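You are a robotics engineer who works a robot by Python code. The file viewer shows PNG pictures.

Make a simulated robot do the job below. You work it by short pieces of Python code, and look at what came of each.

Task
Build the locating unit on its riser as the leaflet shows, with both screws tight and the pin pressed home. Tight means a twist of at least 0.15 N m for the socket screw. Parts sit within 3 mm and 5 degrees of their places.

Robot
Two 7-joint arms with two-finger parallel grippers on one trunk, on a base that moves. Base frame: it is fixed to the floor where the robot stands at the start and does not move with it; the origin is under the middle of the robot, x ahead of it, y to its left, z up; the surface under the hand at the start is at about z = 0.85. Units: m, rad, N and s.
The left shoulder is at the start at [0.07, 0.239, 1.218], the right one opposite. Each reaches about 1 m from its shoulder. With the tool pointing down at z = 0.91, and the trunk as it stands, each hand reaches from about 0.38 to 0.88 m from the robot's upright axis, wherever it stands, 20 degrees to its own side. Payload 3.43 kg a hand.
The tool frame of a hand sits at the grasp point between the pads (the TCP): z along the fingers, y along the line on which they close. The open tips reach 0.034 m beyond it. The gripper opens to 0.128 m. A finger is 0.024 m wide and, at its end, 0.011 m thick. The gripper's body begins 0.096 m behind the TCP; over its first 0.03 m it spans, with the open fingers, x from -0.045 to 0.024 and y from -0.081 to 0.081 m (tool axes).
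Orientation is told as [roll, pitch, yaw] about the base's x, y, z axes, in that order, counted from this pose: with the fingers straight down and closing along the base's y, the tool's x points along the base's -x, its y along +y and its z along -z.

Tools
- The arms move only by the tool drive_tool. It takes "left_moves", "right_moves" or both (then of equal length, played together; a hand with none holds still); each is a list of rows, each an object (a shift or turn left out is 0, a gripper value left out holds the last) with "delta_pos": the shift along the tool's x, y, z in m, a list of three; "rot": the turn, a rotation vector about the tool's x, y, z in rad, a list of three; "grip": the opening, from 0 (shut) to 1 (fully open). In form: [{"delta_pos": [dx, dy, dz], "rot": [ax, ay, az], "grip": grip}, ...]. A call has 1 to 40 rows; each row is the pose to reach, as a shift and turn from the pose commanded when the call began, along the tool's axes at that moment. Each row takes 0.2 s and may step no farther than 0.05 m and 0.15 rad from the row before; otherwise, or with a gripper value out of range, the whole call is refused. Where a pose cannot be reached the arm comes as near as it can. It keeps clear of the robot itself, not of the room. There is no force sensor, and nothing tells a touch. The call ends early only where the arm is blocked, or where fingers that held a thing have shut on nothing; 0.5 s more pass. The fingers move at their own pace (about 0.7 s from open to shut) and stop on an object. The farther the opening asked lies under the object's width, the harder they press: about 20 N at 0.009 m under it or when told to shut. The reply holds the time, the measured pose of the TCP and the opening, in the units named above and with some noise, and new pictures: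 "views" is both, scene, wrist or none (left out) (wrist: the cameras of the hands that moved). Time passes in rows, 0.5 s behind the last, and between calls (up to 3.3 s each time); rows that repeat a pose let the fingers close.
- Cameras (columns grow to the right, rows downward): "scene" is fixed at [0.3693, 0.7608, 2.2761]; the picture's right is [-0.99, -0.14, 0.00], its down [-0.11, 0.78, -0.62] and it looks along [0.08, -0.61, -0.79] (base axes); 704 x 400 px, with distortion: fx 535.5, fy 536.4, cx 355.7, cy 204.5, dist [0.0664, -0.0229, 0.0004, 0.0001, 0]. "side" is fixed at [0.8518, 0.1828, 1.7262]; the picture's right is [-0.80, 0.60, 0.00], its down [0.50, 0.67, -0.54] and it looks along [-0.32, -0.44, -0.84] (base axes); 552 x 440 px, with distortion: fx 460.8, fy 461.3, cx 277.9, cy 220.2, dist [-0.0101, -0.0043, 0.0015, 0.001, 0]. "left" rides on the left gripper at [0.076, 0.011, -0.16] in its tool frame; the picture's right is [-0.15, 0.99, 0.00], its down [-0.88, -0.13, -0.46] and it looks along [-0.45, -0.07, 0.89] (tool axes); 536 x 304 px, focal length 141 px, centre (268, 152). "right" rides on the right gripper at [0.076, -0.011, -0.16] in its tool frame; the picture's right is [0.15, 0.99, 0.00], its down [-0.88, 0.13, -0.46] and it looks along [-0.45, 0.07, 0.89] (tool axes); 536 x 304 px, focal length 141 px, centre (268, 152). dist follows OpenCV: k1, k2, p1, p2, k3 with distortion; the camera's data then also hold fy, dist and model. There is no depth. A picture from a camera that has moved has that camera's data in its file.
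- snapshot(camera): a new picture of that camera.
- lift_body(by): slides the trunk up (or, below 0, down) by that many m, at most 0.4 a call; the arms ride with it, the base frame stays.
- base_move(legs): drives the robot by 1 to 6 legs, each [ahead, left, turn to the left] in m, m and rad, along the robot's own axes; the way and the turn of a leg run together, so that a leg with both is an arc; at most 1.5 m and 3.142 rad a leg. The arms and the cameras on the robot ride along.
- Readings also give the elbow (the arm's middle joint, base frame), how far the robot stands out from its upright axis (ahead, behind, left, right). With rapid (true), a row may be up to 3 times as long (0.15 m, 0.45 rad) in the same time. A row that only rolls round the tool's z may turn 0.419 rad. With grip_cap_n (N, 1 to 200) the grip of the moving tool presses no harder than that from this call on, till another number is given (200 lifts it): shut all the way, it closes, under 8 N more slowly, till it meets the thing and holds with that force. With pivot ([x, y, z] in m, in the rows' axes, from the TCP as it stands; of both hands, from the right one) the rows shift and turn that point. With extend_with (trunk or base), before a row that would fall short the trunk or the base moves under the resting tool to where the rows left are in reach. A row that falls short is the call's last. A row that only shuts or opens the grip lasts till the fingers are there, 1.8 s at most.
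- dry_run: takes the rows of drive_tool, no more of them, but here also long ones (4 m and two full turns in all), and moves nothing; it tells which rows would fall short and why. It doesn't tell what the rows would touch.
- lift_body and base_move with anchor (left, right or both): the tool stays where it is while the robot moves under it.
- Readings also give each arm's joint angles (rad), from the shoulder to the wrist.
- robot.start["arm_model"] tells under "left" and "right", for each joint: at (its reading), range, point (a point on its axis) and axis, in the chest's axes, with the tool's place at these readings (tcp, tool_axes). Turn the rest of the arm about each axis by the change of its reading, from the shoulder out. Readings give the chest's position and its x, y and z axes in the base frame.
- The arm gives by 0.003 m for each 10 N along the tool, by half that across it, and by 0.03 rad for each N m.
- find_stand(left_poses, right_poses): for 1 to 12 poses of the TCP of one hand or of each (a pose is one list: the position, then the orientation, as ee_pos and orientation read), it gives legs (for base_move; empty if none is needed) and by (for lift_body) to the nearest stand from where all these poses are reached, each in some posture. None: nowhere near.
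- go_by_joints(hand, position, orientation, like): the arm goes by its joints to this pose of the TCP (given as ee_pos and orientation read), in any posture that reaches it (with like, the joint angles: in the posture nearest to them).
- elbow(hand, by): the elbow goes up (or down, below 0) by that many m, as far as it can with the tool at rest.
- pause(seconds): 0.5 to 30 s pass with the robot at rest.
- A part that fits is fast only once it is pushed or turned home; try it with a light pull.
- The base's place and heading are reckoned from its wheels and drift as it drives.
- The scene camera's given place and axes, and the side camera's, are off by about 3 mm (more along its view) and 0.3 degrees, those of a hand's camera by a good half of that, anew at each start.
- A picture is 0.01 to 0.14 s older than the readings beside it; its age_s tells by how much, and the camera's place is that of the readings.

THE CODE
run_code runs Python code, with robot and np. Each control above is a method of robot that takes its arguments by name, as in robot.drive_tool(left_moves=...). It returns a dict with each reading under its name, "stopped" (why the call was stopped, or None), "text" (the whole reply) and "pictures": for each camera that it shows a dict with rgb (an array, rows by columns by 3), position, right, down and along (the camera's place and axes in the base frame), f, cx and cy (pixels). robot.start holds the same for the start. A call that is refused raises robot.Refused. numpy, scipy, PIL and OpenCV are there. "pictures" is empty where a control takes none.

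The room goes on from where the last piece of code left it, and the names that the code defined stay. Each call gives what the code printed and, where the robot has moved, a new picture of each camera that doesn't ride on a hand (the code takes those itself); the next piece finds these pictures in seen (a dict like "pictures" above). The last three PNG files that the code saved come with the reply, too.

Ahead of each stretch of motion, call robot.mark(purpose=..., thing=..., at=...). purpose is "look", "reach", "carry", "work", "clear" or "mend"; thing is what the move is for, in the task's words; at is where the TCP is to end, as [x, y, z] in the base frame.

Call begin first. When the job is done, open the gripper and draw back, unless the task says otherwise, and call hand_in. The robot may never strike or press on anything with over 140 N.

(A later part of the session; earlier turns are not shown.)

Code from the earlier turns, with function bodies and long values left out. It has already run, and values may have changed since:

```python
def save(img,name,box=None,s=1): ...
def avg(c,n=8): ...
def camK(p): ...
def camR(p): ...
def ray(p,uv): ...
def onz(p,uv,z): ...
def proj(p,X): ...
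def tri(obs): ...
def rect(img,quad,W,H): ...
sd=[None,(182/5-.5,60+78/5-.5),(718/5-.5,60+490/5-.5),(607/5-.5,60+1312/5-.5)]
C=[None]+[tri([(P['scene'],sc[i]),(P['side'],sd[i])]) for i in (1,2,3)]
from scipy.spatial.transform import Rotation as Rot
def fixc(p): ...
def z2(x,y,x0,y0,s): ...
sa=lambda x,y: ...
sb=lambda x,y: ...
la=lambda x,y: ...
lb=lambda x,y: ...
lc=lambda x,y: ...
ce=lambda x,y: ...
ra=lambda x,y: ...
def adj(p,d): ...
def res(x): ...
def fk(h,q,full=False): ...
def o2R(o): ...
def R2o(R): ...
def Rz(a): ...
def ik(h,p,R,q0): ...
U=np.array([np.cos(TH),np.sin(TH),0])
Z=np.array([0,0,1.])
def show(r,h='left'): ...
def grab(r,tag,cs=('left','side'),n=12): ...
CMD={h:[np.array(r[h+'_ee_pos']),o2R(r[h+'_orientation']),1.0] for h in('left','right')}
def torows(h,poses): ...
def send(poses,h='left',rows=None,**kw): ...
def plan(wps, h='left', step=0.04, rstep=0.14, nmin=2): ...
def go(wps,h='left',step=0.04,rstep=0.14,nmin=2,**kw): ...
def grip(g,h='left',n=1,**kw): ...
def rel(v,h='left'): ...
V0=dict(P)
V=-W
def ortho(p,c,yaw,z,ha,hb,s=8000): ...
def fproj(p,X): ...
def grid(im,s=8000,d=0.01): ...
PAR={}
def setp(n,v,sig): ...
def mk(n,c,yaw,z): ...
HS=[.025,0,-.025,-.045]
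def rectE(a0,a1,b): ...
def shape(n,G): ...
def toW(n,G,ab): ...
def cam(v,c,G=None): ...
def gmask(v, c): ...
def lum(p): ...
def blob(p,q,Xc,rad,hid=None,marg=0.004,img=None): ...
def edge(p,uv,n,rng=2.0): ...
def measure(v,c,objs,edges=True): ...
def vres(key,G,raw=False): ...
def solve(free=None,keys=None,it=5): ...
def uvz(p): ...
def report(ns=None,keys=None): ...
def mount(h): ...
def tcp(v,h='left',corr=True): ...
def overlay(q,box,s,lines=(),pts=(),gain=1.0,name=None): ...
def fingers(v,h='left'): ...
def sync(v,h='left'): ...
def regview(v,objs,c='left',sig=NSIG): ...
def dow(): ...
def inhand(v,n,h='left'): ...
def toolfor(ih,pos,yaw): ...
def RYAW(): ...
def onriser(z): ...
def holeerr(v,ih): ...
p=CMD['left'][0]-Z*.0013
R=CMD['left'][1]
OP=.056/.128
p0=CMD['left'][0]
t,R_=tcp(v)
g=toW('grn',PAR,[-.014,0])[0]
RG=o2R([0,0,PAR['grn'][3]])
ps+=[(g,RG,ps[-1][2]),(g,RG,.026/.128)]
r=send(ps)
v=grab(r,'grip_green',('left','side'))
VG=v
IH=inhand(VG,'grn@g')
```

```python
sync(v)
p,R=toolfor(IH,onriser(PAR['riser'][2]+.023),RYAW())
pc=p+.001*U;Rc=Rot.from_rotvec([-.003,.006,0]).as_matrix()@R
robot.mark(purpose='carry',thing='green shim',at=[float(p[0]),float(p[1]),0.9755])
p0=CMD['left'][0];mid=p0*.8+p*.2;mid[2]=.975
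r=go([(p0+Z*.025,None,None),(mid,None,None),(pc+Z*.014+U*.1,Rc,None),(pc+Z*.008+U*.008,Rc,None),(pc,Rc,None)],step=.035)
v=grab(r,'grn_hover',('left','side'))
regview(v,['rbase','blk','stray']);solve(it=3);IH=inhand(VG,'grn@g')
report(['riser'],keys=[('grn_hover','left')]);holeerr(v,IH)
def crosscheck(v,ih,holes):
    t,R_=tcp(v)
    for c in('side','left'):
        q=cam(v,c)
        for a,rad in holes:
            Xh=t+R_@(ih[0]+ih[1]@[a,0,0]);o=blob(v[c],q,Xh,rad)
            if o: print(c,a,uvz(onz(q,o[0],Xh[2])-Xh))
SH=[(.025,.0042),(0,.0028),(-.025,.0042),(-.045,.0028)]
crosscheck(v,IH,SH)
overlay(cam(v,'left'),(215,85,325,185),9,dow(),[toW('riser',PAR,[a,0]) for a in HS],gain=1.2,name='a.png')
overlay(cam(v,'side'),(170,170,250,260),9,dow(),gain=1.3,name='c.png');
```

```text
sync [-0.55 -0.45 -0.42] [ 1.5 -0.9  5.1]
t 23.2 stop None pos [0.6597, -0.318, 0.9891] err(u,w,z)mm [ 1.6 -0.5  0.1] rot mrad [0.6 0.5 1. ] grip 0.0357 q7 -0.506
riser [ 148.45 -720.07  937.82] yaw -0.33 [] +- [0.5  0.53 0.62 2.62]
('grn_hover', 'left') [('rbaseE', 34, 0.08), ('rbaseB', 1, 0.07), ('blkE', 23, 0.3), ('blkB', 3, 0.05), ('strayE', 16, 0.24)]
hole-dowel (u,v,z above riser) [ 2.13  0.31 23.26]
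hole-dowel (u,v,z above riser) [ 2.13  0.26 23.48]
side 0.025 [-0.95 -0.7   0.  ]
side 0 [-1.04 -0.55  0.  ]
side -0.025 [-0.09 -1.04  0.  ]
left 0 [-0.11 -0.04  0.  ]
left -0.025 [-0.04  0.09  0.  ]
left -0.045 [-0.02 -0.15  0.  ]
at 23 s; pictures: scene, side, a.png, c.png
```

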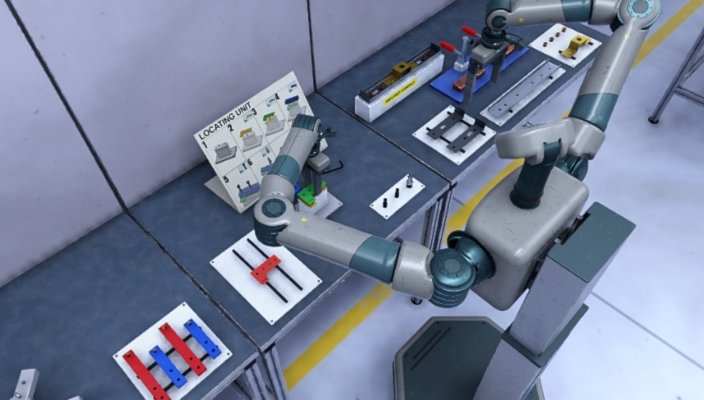

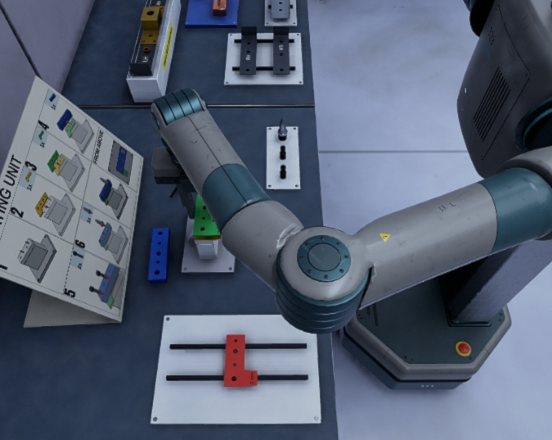

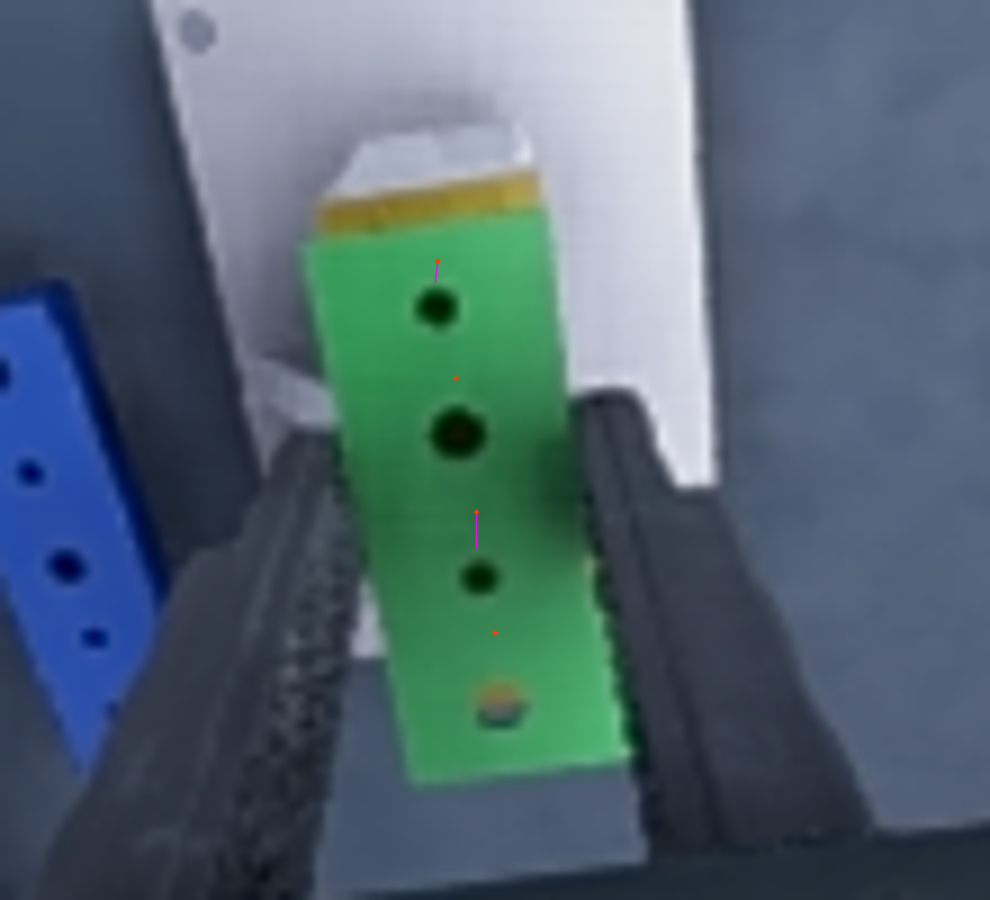

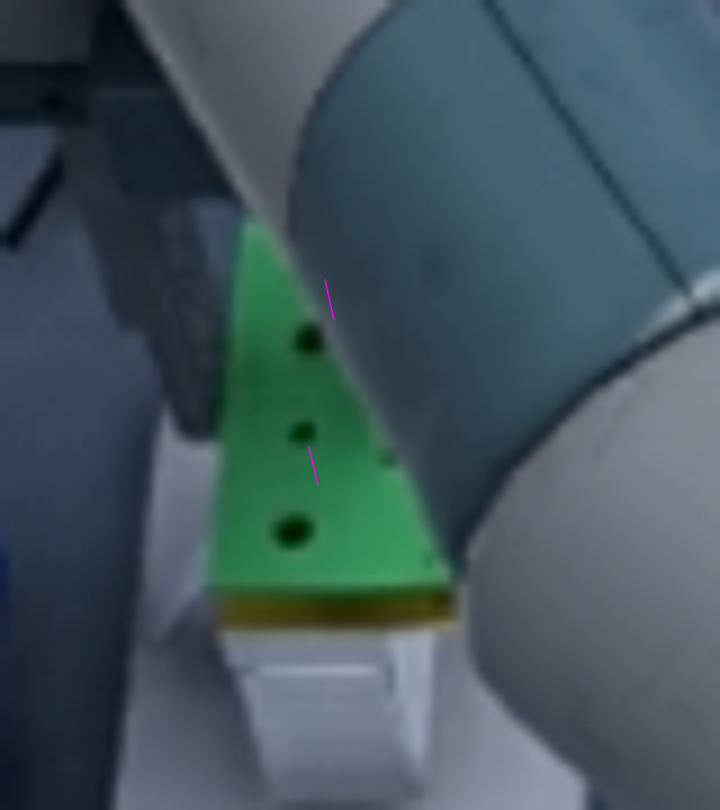

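```python
p=CMD['left'][0]-.0016*U-.0001*V
r=go([(p-Z*.003,None,None)],step=.004)
v=grab(r,'grn_hover2',('left','side'))
regview(v,['rbase','blk','stray']);holeerr(v,IH);crosscheck(v,IH,SH)
t,R_=tcp(v);e=t+R_@IH[0]-PAR['riser'][:3];e[2]=0;e=e-.0003*U-.0002*V
if np.linalg.norm(e)<.0007:
    p=CMD['left'][0]-e*.7
    r=go([(p-Z*.003,None,None),(p-Z*.0105,None,None)],step=.004)
    v=grab(r,'grn_down',('left','side'))
    regview(v,['rbase','blk','stray']);holeerr(v,IH);crosscheck(v,IH,SH)
overlay(cam(v,'left'),(215,85,325,185),9,gain=1.3,name='a.png')
overlay(cam(v,'side'),(170,170,250,260),9,gain=1.3,name='c.png');
```

```text
t 24.0 stop None pos [0.658, -0.3184, 0.9855] err(u,w,z)mm [ 1.9 -1.7 -0.5] rot mrad [1.8 2.1 1. ] grip 0.0357 q7 -0.503
hole-dowel (u,v,z above riser) [ 0.32  1.06 19.68]
hole-dowel (u,v,z above riser) [ 0.32  1.   19.9 ]
side 0.025 [-1.05 -0.44  0.  ]
side 0 [-1.4  -0.55  0.  ]
side -0.025 [ 0.21 -1.57  0.  ]
left 0.025 [ 0.05 -0.21  0.  ]
left 0 [0.09 0.02 0.  ]
left -0.025 [0.07 0.14 0.  ]
at 24 s; pictures: scene, side, a.png, c.png
```

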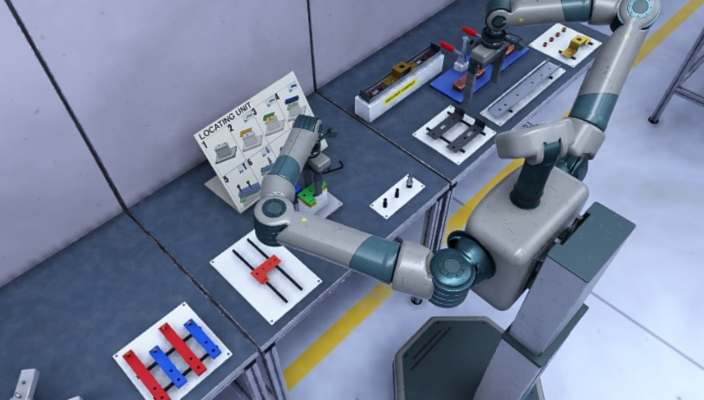

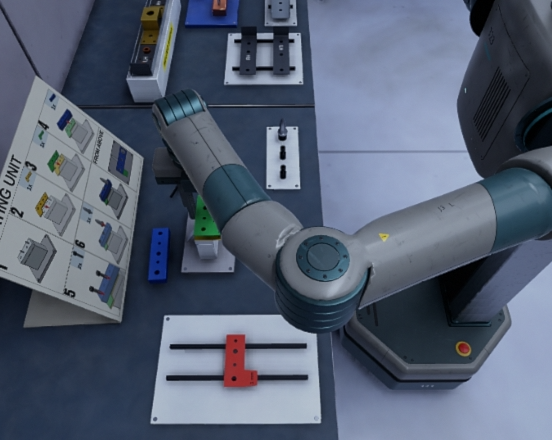

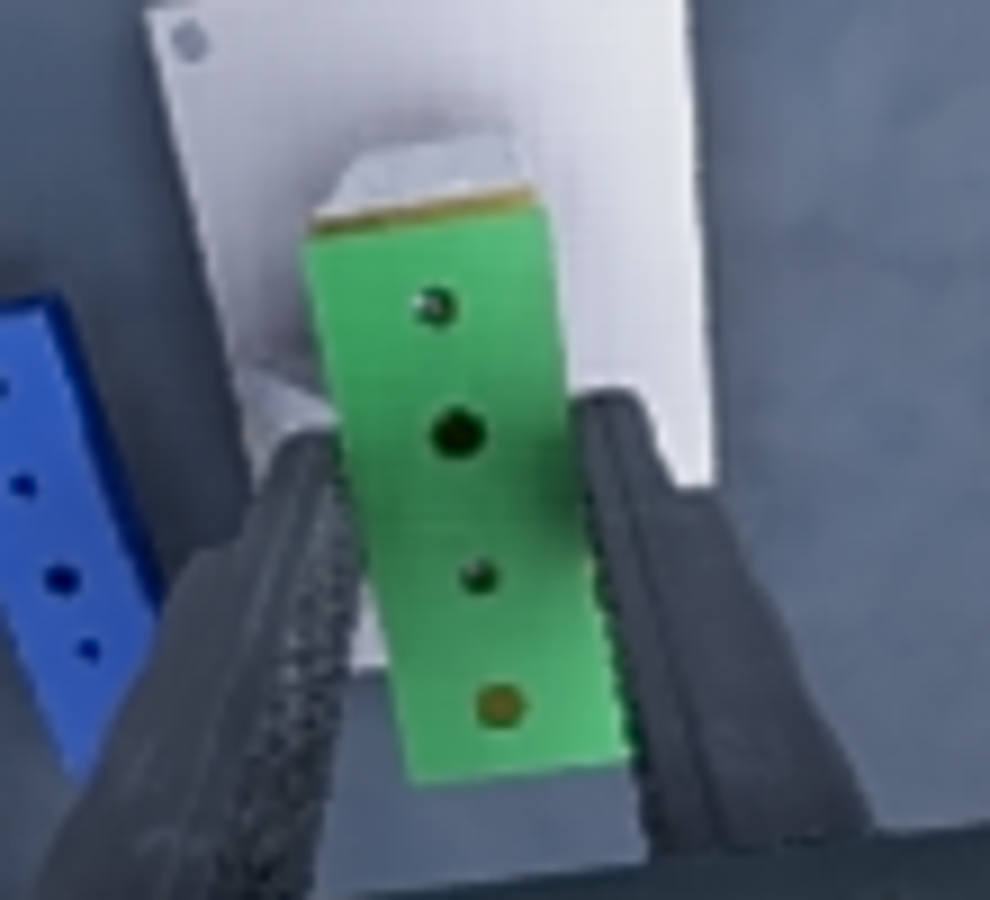

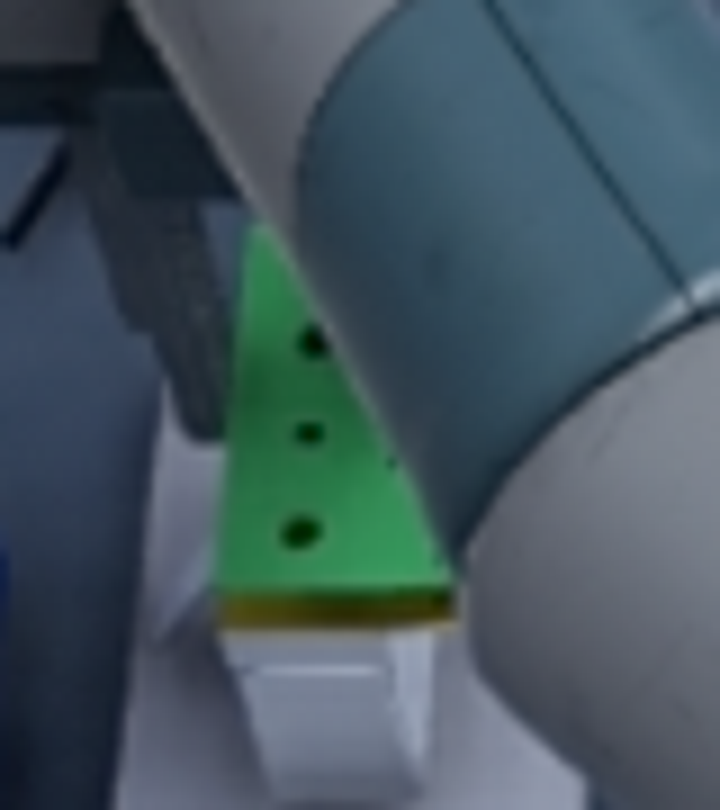

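```python
p=CMD['left'][0]+.0001*U-.0007*V
r=go([(p-Z*.0015,None,None),(p-Z*.010,None,None)],step=.003)
v=grab(r,'grn_down',('left','side'))
regview(v,['rbase','blk','stray']);holeerr(v,IH);crosscheck(v,IH,SH)
overlay(cam(v,'left'),(215,85,325,185),9,gain=1.3,name='a.png')
overlay(cam(v,'side'),(170,170,250,260),9,gain=1.3,name='c.png');
print(uvz(C[1][0]),uvz(C[2][0]),uvz(C[3][0]))
```

```text
t 25.1 stop None pos [0.6593, -0.3196, 0.9772] err(u,w,z)mm [ 1.6 -0.7  1.2] rot mrad [0.6 0.5 1. ] grip 0.0357 q7 -0.503
hole-dowel (u,v,z above riser) [ 0.09  0.07 11.05]
hole-dowel (u,v,z above riser) [ 0.09 -0.   11.26]
side 0.025 [-1.05 -0.65  0.  ]
side -0.025 [-0.12 -1.44  0.  ]
left 0.025 [-0.01 -0.07  0.  ]
left 0 [-0.04 -0.13  0.  ]
left -0.045 [0.02 0.01 0.  ]
[  -96.2  -1061.15  1102.96] [-112.11 -914.58  827.18] [ 317.35 -896.45  823.85]
at 25 s; pictures: scene, side, a.png, c.png
```

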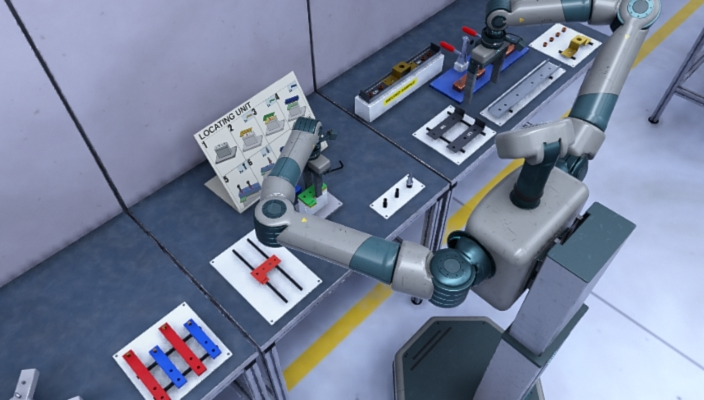

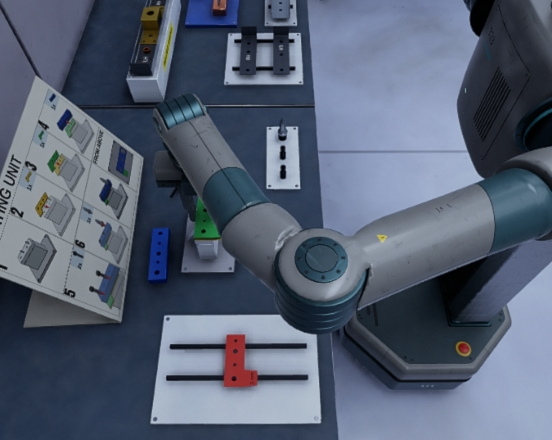

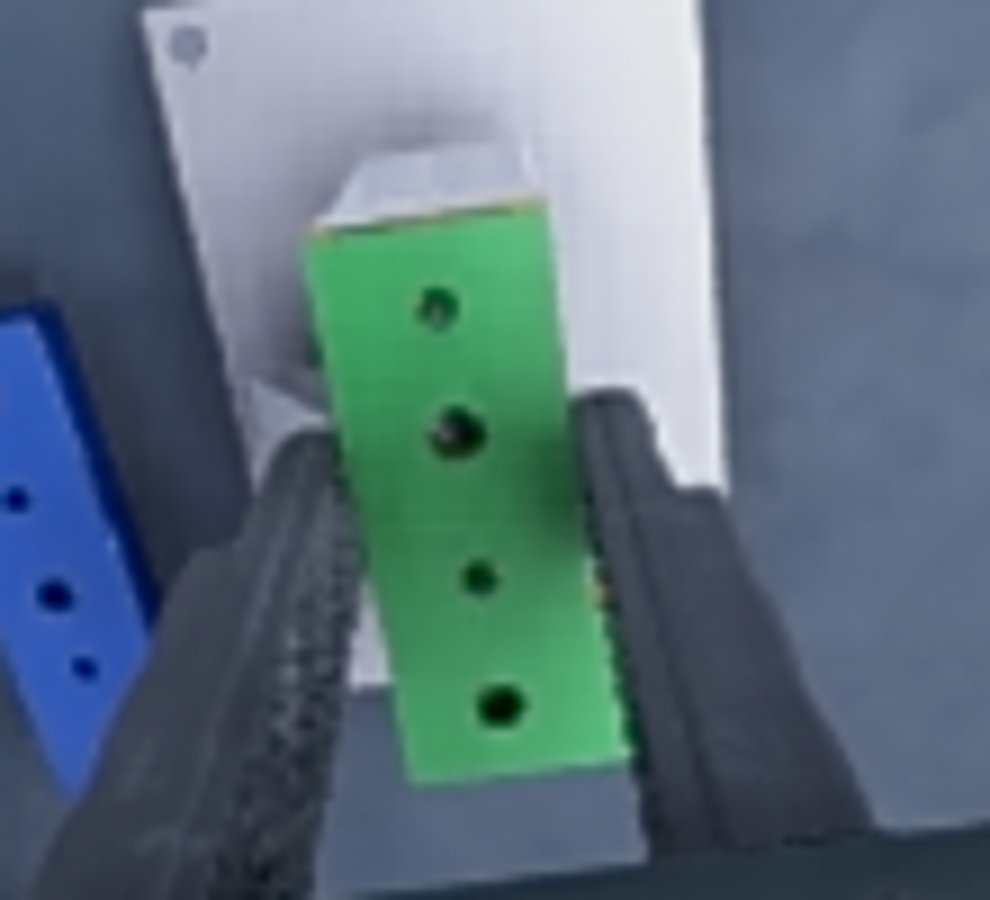

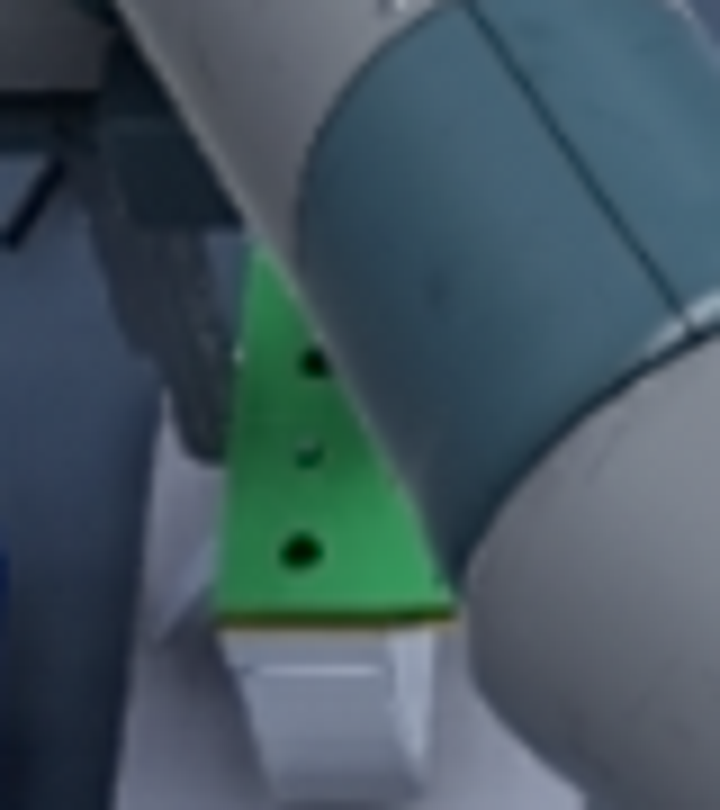

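```python
qs=cam(V0,'side');print('leaflet foot',uvz(onz(qs,sd[2],.85)),uvz(onz(qs,sd[3],.85)))
sync(v)
p=CMD['left'][0]-Z*.0017;R=CMD['left'][1]
robot.mark(purpose='clear',thing='green shim',at=(p+Z*.03).tolist())
r=send([(p,R,CMD['left'][2]),(p,R,OP),(p+Z*.012,R,OP),(p+Z*.03,R,OP)])
v=grab(r,'grn_rel',('left','side'))
overlay(cam(v,'left'),(215,85,325,185),8,[],[],gain=1.3,name='a.png')
g=toW('blk',PAR,[-.023,0])[0];g[2]=0.8875;RB=o2R([0,0,PAR['blk'][3]-np.pi])
robot.mark(purpose='reach',thing='blue block',at=g.tolist())
p0=CMD['left'][0];m=p0*.25+g*.75;m[2]=1.0
r=go([(m,RB,None),(g+Z*.08,RB,None),(g+Z*.028,RB,None)],step=.03)
v=grab(r,'above_blk',('left','side','scene'))
regview(v,['rbase','blk','tray','stray']);solve(it=3)
t,R_=tcp(v);print(uvz(t-CMD['left'][0]),R2o(R_)-R2o(RB));report(['blk','he_left'],keys=[('above_blk','left')])
save(v['left']['rgb'],'b.png',None,2.5)
```

```text
leaflet foot [-100.9  -902.51  850.  ] [ 320.94 -884.14  850.  ]
sync [0.73 0.77 1.03] [ 1.4 -0.3  0.9]
t 26.9 stop None pos [0.6594, -0.319, 1.0037] err(u,w,z)mm [ 1.4 -0.2 -1.7] rot mrad [-1.7 -2.3 -1.9] grip 0.0557 q7 -0.504
t 28.8 stop None pos [0.7685, -0.3498, 0.9139] err(u,w,z)mm [ 0.1  0.5 -1.6] rot mrad [ 5.   0.3 -7.5] grip 0.0557 q7 -0.826
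[-0.81 -0.34 -2.13] [ 0.0014 -0.0054 -0.0053]
blk [ 152.31 -826.76  867.27] yaw 183.27 [] +- [0.52 0.55 0.62 1.59]
he_left [ 1.72  0.14  0.72 -0.27  0.5   0.85] +- [0.48 0.51 0.58 0.9  0.85 1.12]
('above_blk', 'left') [('rbaseE', 37, 0.2), ('blkE', 39, 0.48), ('blkB', 5, 0.04)]
at 29 s; pictures: scene, side, a.png, b.png
```

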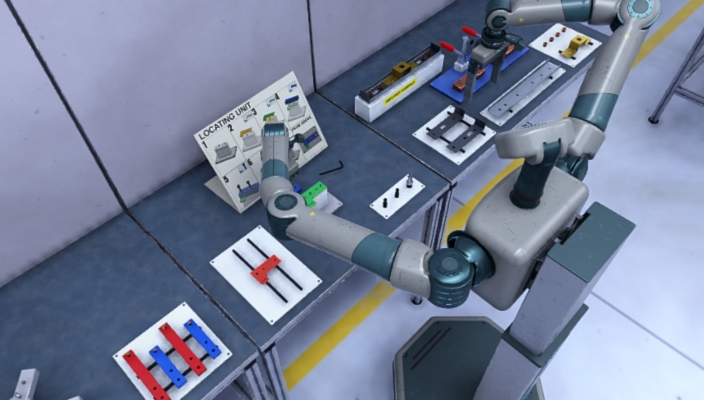

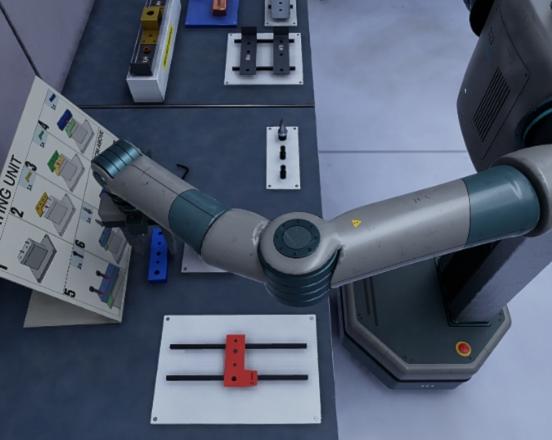

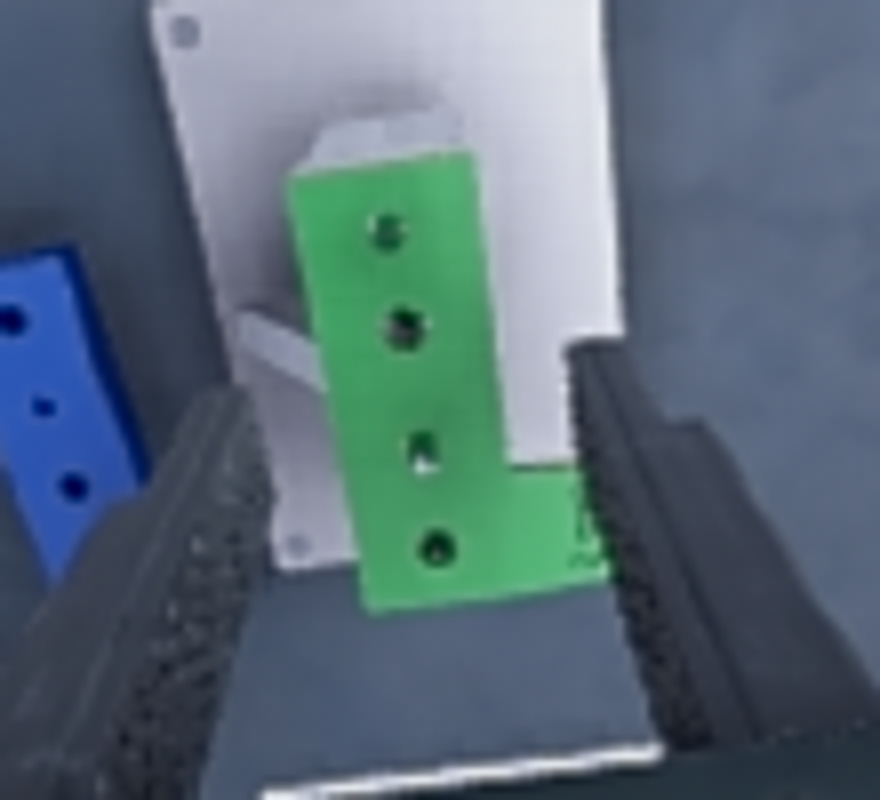

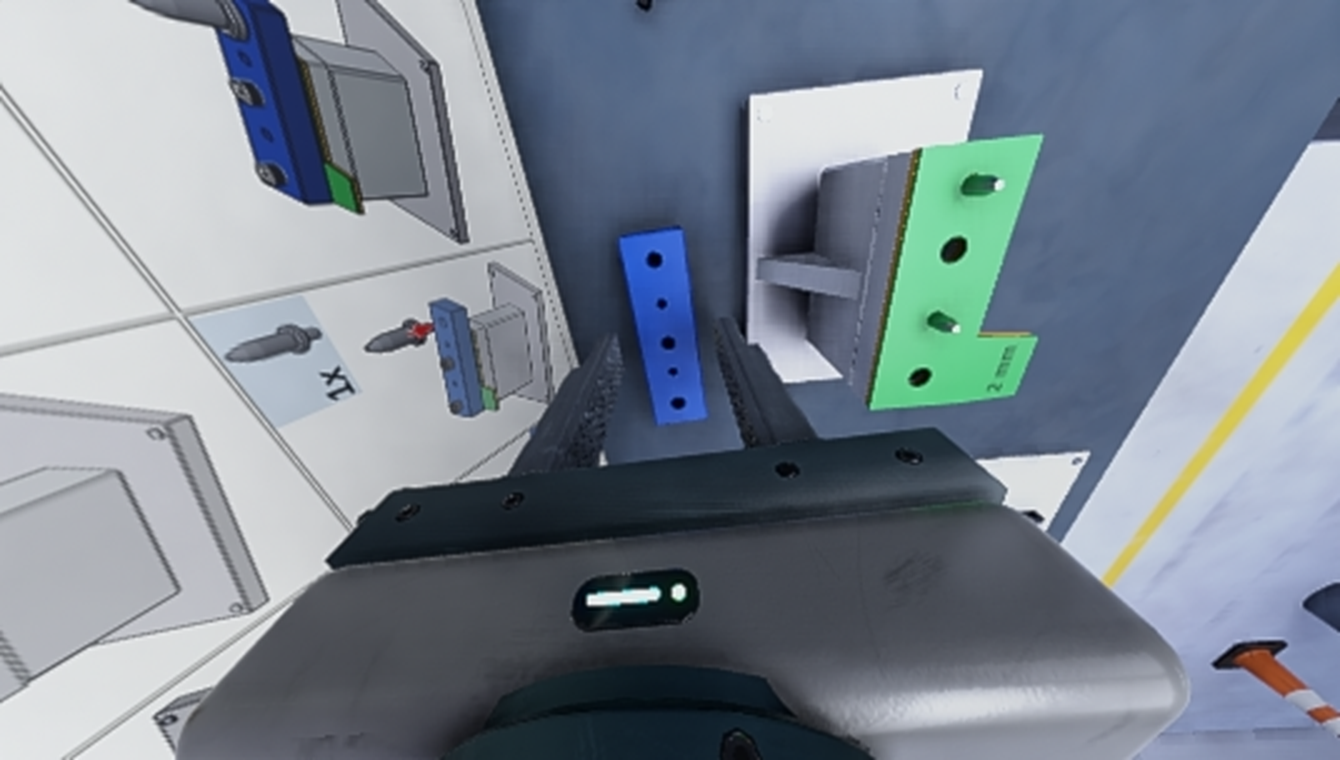

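```python
sync(v)
g=toW('blk',PAR,[-.023,0])[0];g[2]=0.8875;RB=o2R([0,0,PAR['blk'][3]-np.pi-.003])
ps=plan([(g,RB,None)],step=.012)
ps+=[(g,RB,ps[-1][2]),(g,RB,.025/.128)]
r=send(ps)
v=grab(r,'grip_blk',('left','side'));VB=v
setp('blk@g',PAR['blk'],[.003,.003,.0004,.03])
regview(v,['rbase','blk@g']);solve(it=3)
IH=inhand(VB,'blk@g');print(IH[0]);report(['blk','blk@g'],keys=[('grip_blk','left')])
overlay(cam(v,'left'),(225,40,465,195),6,fingers(v)+dow(),[toW('blk@g',PAR,[a,0]) for a in HS]+[toW('riser',PAR,[a,0])+Z*.005 for a in HS],gain=1.2,name='a.png');
```

```text
sync [-0.81 -0.34 -2.13] [ 5.3 -1.8 -5.3]
t 30.2 stop None pos [0.7691, -0.3492, 0.888] err(u,w,z)mm [0.8 0.7 0.5] rot mrad [-3.1  0.8 -1.7] grip 0.0359 q7 -0.829
[0.023  0.0001 0.021 ]
blk [ 152.36 -826.7   867.35] yaw 183.27 [] +- [0.5  0.53 0.48 1.57]
blk@g [ 152.45 -826.41  867.26] yaw 183.19 [] +- [0.53 0.56 0.36 2.5 ]
('grip_blk', 'left') [('rbaseE', 36, 0.1), ('blk@gE', 26, 0.23), ('blk@gB', 5, 0.1)]
at 30 s; pictures: scene, side, a.png
```

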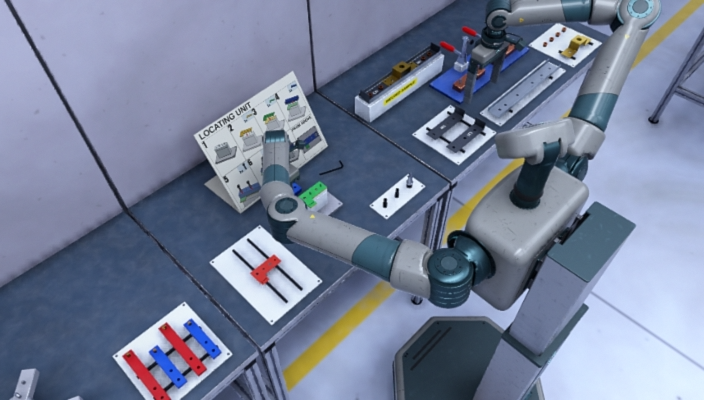

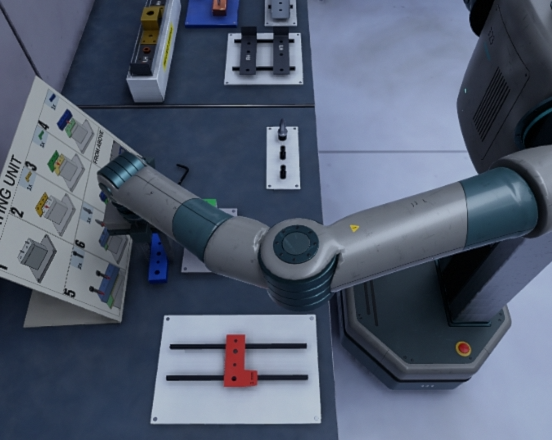

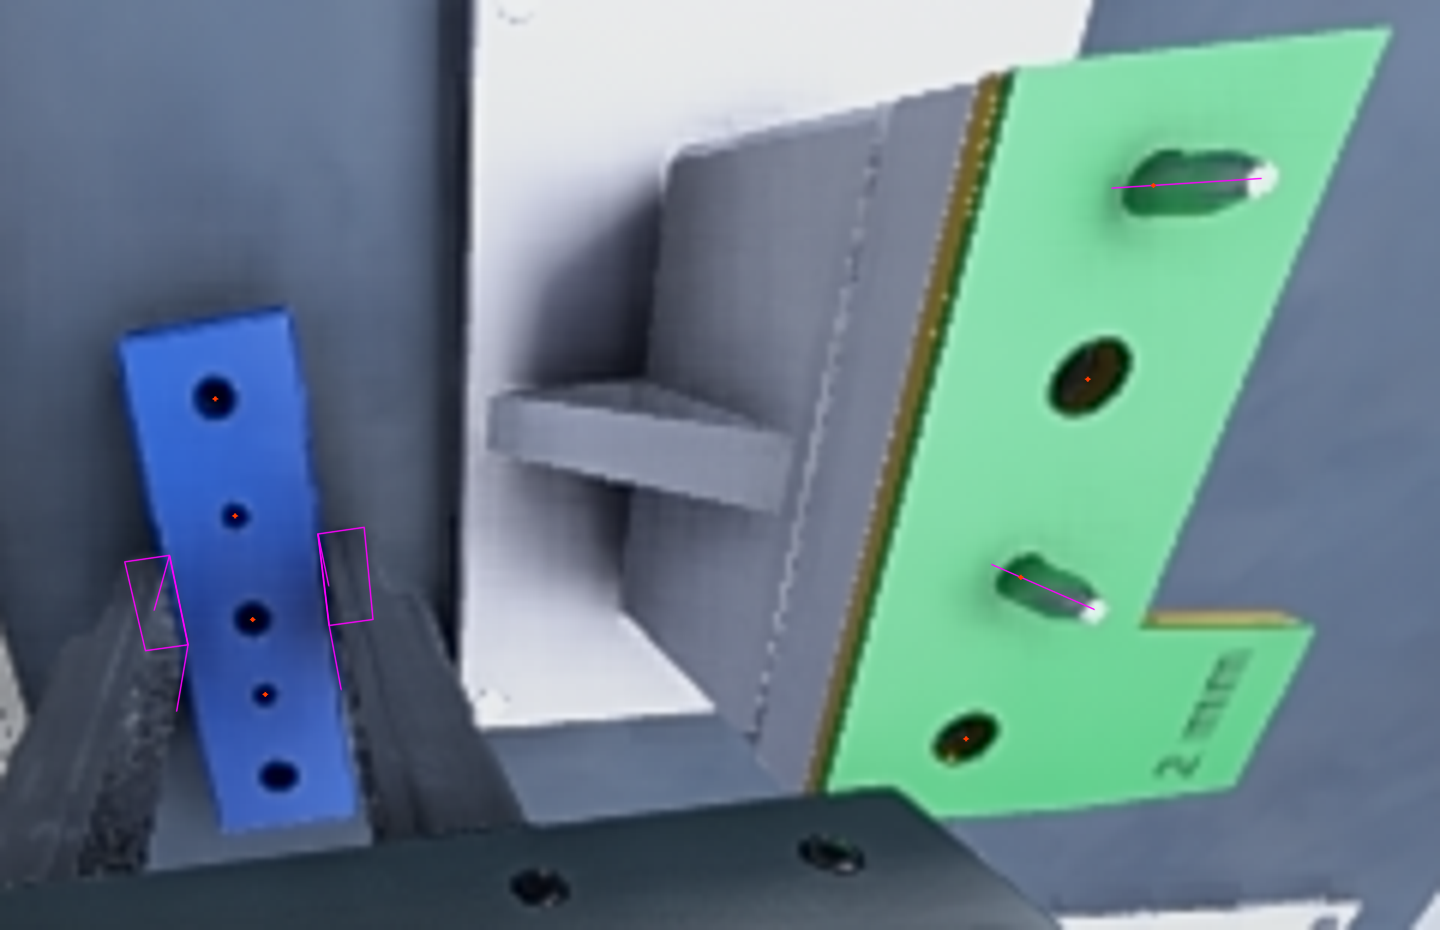

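```python
sync(v)
p,R=toolfor(IH,onriser(PAR['riser'][2]+.018+.016+.008),RYAW())
robot.mark(purpose='carry',thing='blue block',at=[float(p[0]),float(p[1]),float(p[2]-.019)])
p0,Rs,_=CMD['left'];rv=Rot.from_matrix(Rs.T@R).as_rotvec();print(rv)
Ri=lambda s:Rs@Rot.from_rotvec(rv*s).as_matrix()
m1=p0+Z*.06;m2=p0*.85+p*.15;m2[2]=1.012;m3=p+Z*.01
ps=plan([(m1,Ri(.01),None),(m2,Ri(.2),None),(m3,Ri(.98),None),(p,R,None)],step=.03)
print(len(ps));d=robot.dry_run(left_moves=torows('left',ps));print(d['text'])
assert 'every row' in d['text'] and rv[2]<0
r=send(ps)
v=grab(r,'blk_hover',('left','side','scene'))
regview(v,['rbase','tray','stray','red']);solve(it=3);IH=inhand(VB,'blk@g')
report(['riser','he_left','n_blk_hoverleft'],keys=[('blk_hover','left')]);holeerr(v,IH)
BH=SH+[(-.069,.0047)]
crosscheck(v,IH,BH)
save(v['left']['rgb'],'b.png',None,2.5)
overlay(cam(v,'scene'),(285,160,345,230),12,dow(),gain=1.2,name='a.png')
overlay(cam(v,'side'),(170,165,250,260),9,dow(),gain=1.3,name='c.png');
```

```text
sync [0.23 0.15 0.69] [-1.9  0.  -1. ]
[ 0.0049 -0.003  -3.0814]
31
every row is in reach
t 36.9 stop None pos [0.6541, -0.3255, 1.0002] err(u,w,z)mm [ 1.3 -0.2 -0.6] rot mrad [-0.1  2.6  5.1] grip 0.0359 q7 2.639
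riser [ 148.44 -720.11  937.81] yaw -0.33 [] +- [0.33 0.34 0.49 2.57]
he_left [ 1.58  0.03  0.65 -0.5   0.52  0.76] +- [0.34 0.4  0.43 0.85 0.81 1.06]
n_blk_hoverleft [ 0.75  1.23 -0.57 -0.26  0.5   1.8 ] +- [0.52 0.53 0.4  1.46 1.49 1.1 ]
('blk_hover', 'left') [('rbaseE', 36, 0.12), ('rbaseB', 1, 0.16), ('trayE', 15, 0.12), ('strayE', 4, 0.38)]
hole-dowel (u,v,z above riser) [ 0.2   0.93 42.33]
hole-dowel (u,v,z above riser) [ 0.2   0.67 42.42]
side 0.025 [-0.59 -1.18  0.  ]
side 0 [-0.5  -1.18 -0.  ]
side -0.025 [-0.01 -0.74  0.  ]
left 0.025 [-0.07  0.01  0.  ]
left 0 [-0.2  -0.09  0.  ]
left -0.025 [0.19 0.16 0.  ]
left -0.045 [-0.01  0.04  0.  ]
left -0.069 [0.07 0.08 0.  ]
at 37 s; pictures: scene, side, b.png, a.png, c.png
```

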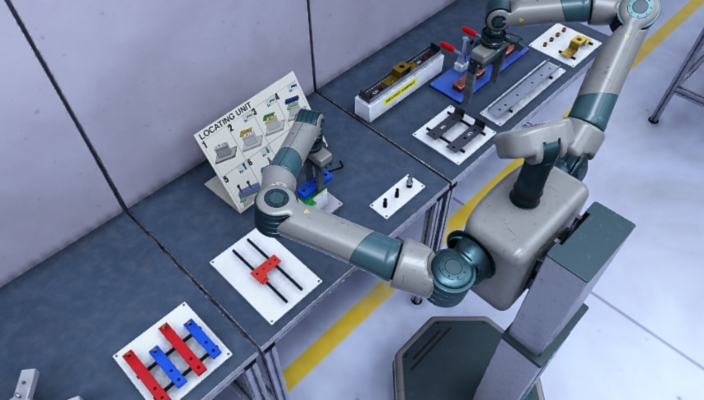

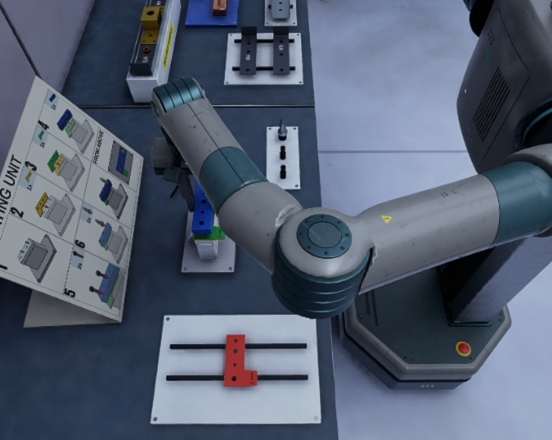

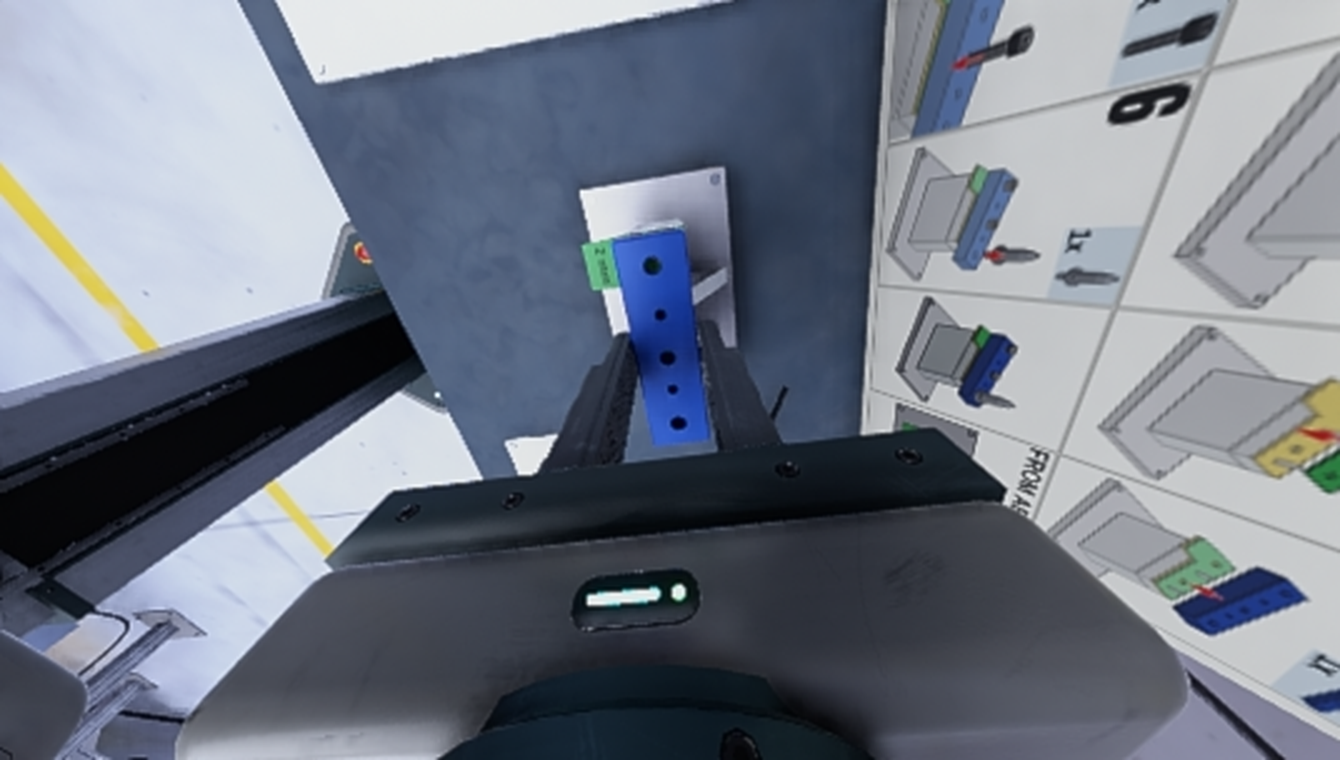

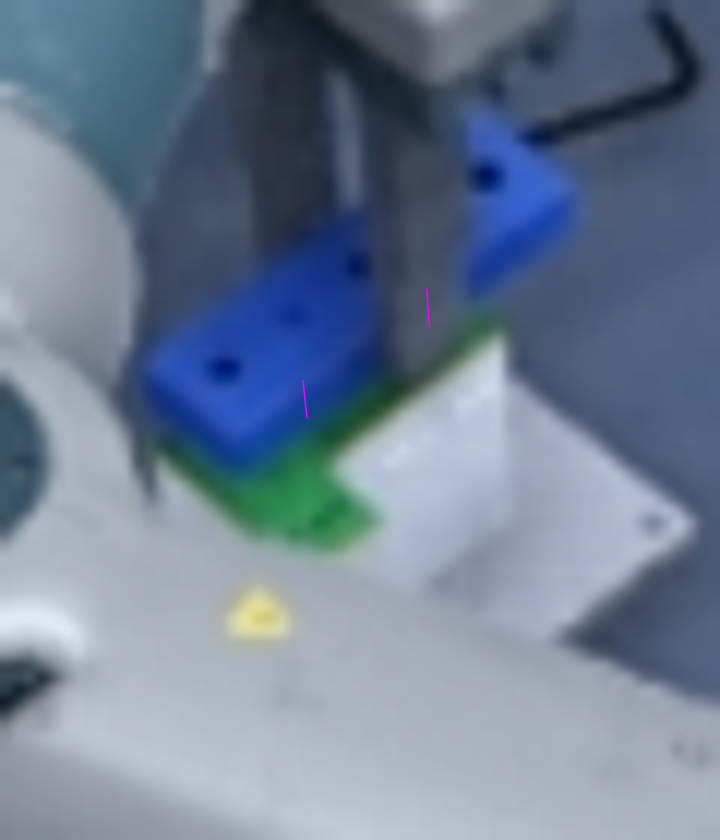

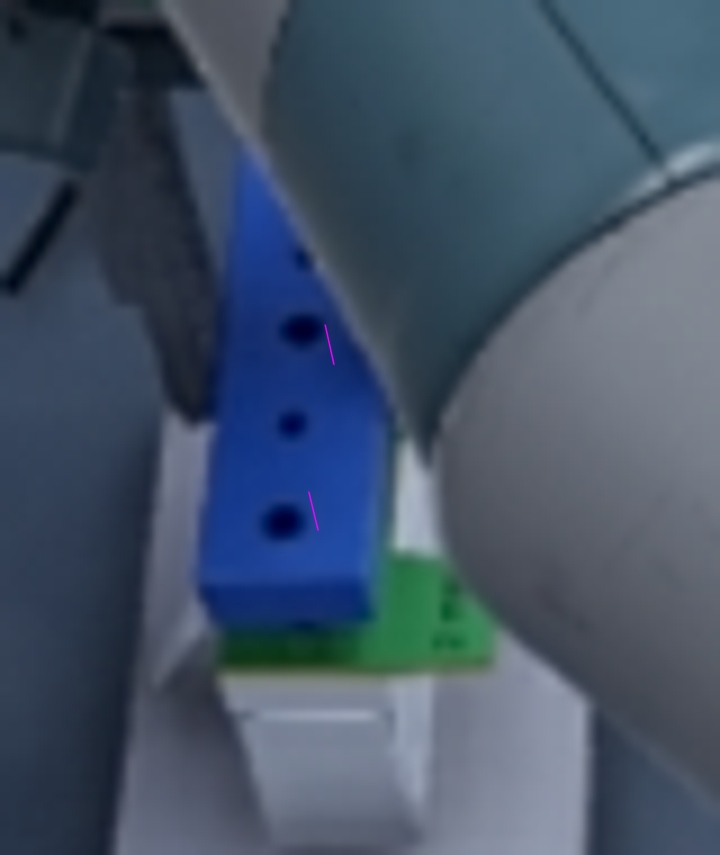

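```python
sync(v)
p=CMD['left'][0]-.0005*V;R=Rz(-.004)@CMD['left'][1]
r=go([(p-Z*.005,R,None),(p-Z*.0197,R,None)],step=.004)
v=grab(r,'blk_down',('left','side','scene'))
regview(v,['rbase','tray','stray']);holeerr(v,IH);crosscheck(v,IH,BH)
overlay(cam(v,'scene'),(285,160,345,230),12,gain=1.2,name='a.png')
overlay(cam(v,'side'),(170,165,250,260),9,gain=1.3,name='c.png');
```

```text
sync [0.01 0.43 0.33] [0.2 3.5 4.8]
t 38.4 stop None pos [0.6545, -0.3261, 0.984] err(u,w,z)mm [1.1 0.5 2.6] rot mrad [-1.1 -5.4  2.4] grip 0.0359 q7 2.642
hole-dowel (u,v,z above riser) [-0.42  0.17 24.79]
hole-dowel (u,v,z above riser) [-0.42 -0.07 24.88]
side 0.025 [-0.48 -1.23  0.  ]
side 0 [-0.65 -0.94  0.  ]
side -0.025 [-0.04 -0.54  0.  ]
left -0.025 [0.31 0.2  0.  ]
left -0.045 [-0.01  0.06  0.  ]
left -0.069 [0.07 0.12 0.  ]
at 38 s; pictures: scene, side, a.png, c.png
```

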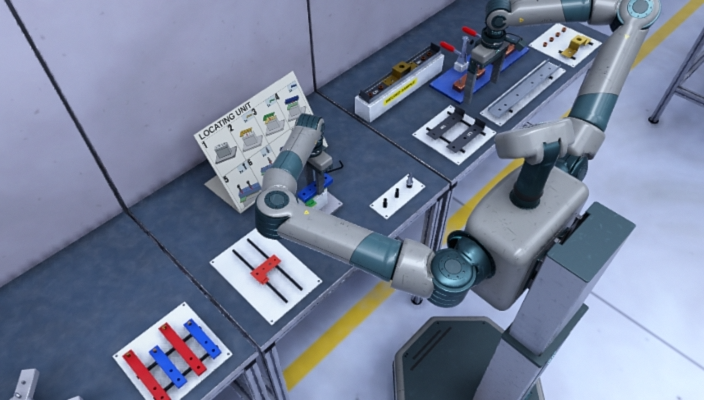

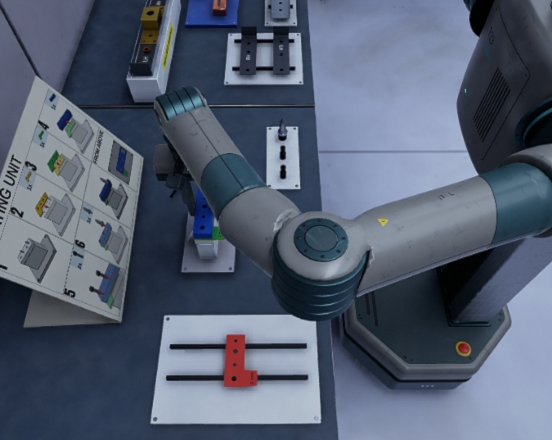

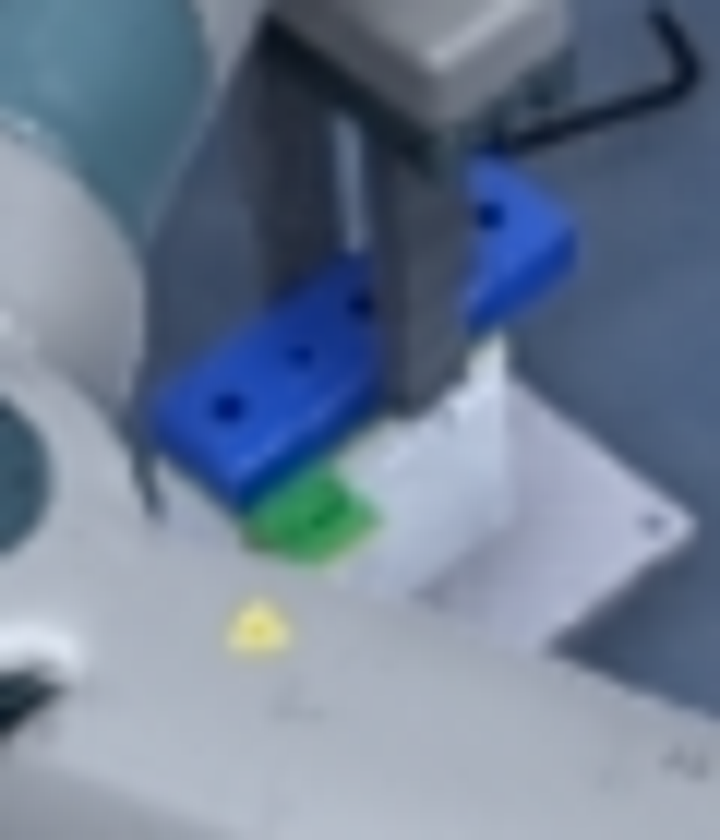

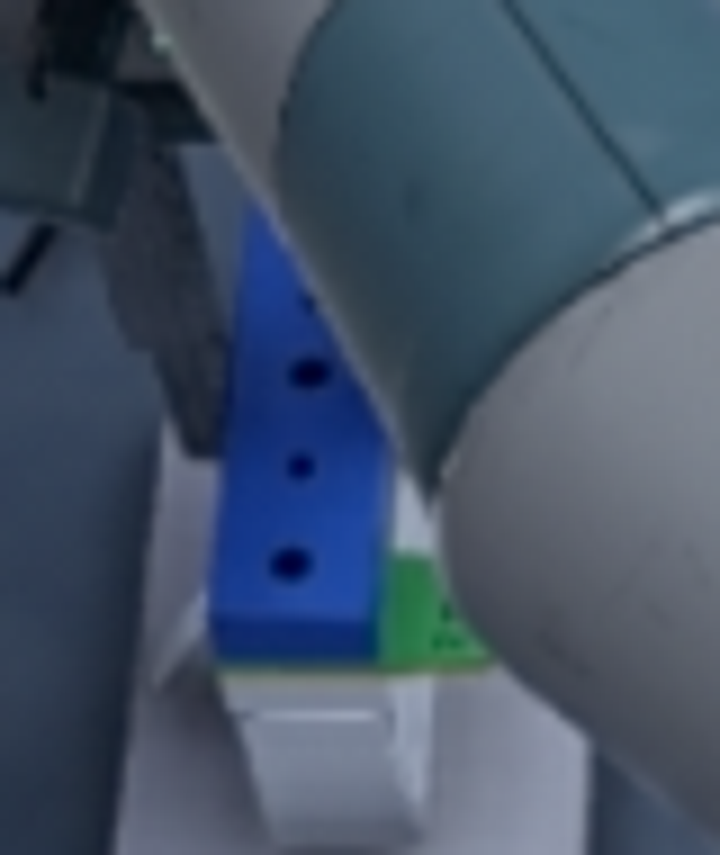

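```python
p=CMD['left'][0]-Z*.004
robot.mark(purpose='work',thing='blue block',at=(p+Z*.003).tolist())
r=go([(p,None,None)],step=.003)
v=grab(r,'blk_press',('left','side','scene'))
regview(v,['rbase','tray','stray']);holeerr(v,IH);crosscheck(v,IH,BH)
overlay(cam(v,'side'),(170,165,250,260),9,gain=1.3,name='c.png');
print(r['text'])
```

```text
t 39.0 stop None pos [0.6543, -0.326, 0.9839] err(u,w,z)mm [1.  0.2 6.5] rot mrad [-1.1 -5.4  2.4] grip 0.0359 q7 2.639
hole-dowel (u,v,z above riser) [-0.42  0.38 24.66]
hole-dowel (u,v,z above riser) [-0.42  0.14 24.74]
side 0.025 [-0.59 -1.17  0.  ]
side 0 [-0.78 -1.02  0.  ]
side -0.025 [-0.18 -0.65  0.  ]
left -0.025 [0.32 0.2  0.  ]
left -0.045 [-0.03  0.06  0.  ]
left -0.069 [0.07 0.1  0.  ]
clock: 39.0
left_ee_pos: [0.6543, -0.326, 0.9839]
left_orientation: [0.001, 0.002, -2.211]
left_grip_width: 0.0359
left_joint angles: [1.682, 0.482, -1.726, 1.56, -1.473, 1.468, 2.639]
left_elbow: [0.6669, 0.0123, 1.2529]
right_ee_pos: [0.1661, -0.6151, 1.1963]
right_orientation: [0.002, 0.001, -0.642]
right_grip_width: 0.1283
right_joint angles: [-0.197, 2.213, 0.415, 2.072, -0.941, 1.405, -2.492]
right_elbow: [-0.1737, -0.5895, 1.4719]
left joints allow a turn about the tool's z of: [5.585, -0.349]
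trunk travel left (down, up): [-0.694, 0.246]
robot x, y, heading: [0.0492, -0.0412, -0.641]
stands out: [0.722, 0.299, 0.485, 0.665]
chest position: [0.0527, -0.0417, 1.2124]
chest axes: [[0.8012, -0.5984, -0.0031], [0.5984, 0.8012, 0.0011], [0.0018, -0.0028, 1.0]]
at 39 s; pictures: scene, side, c.png
```

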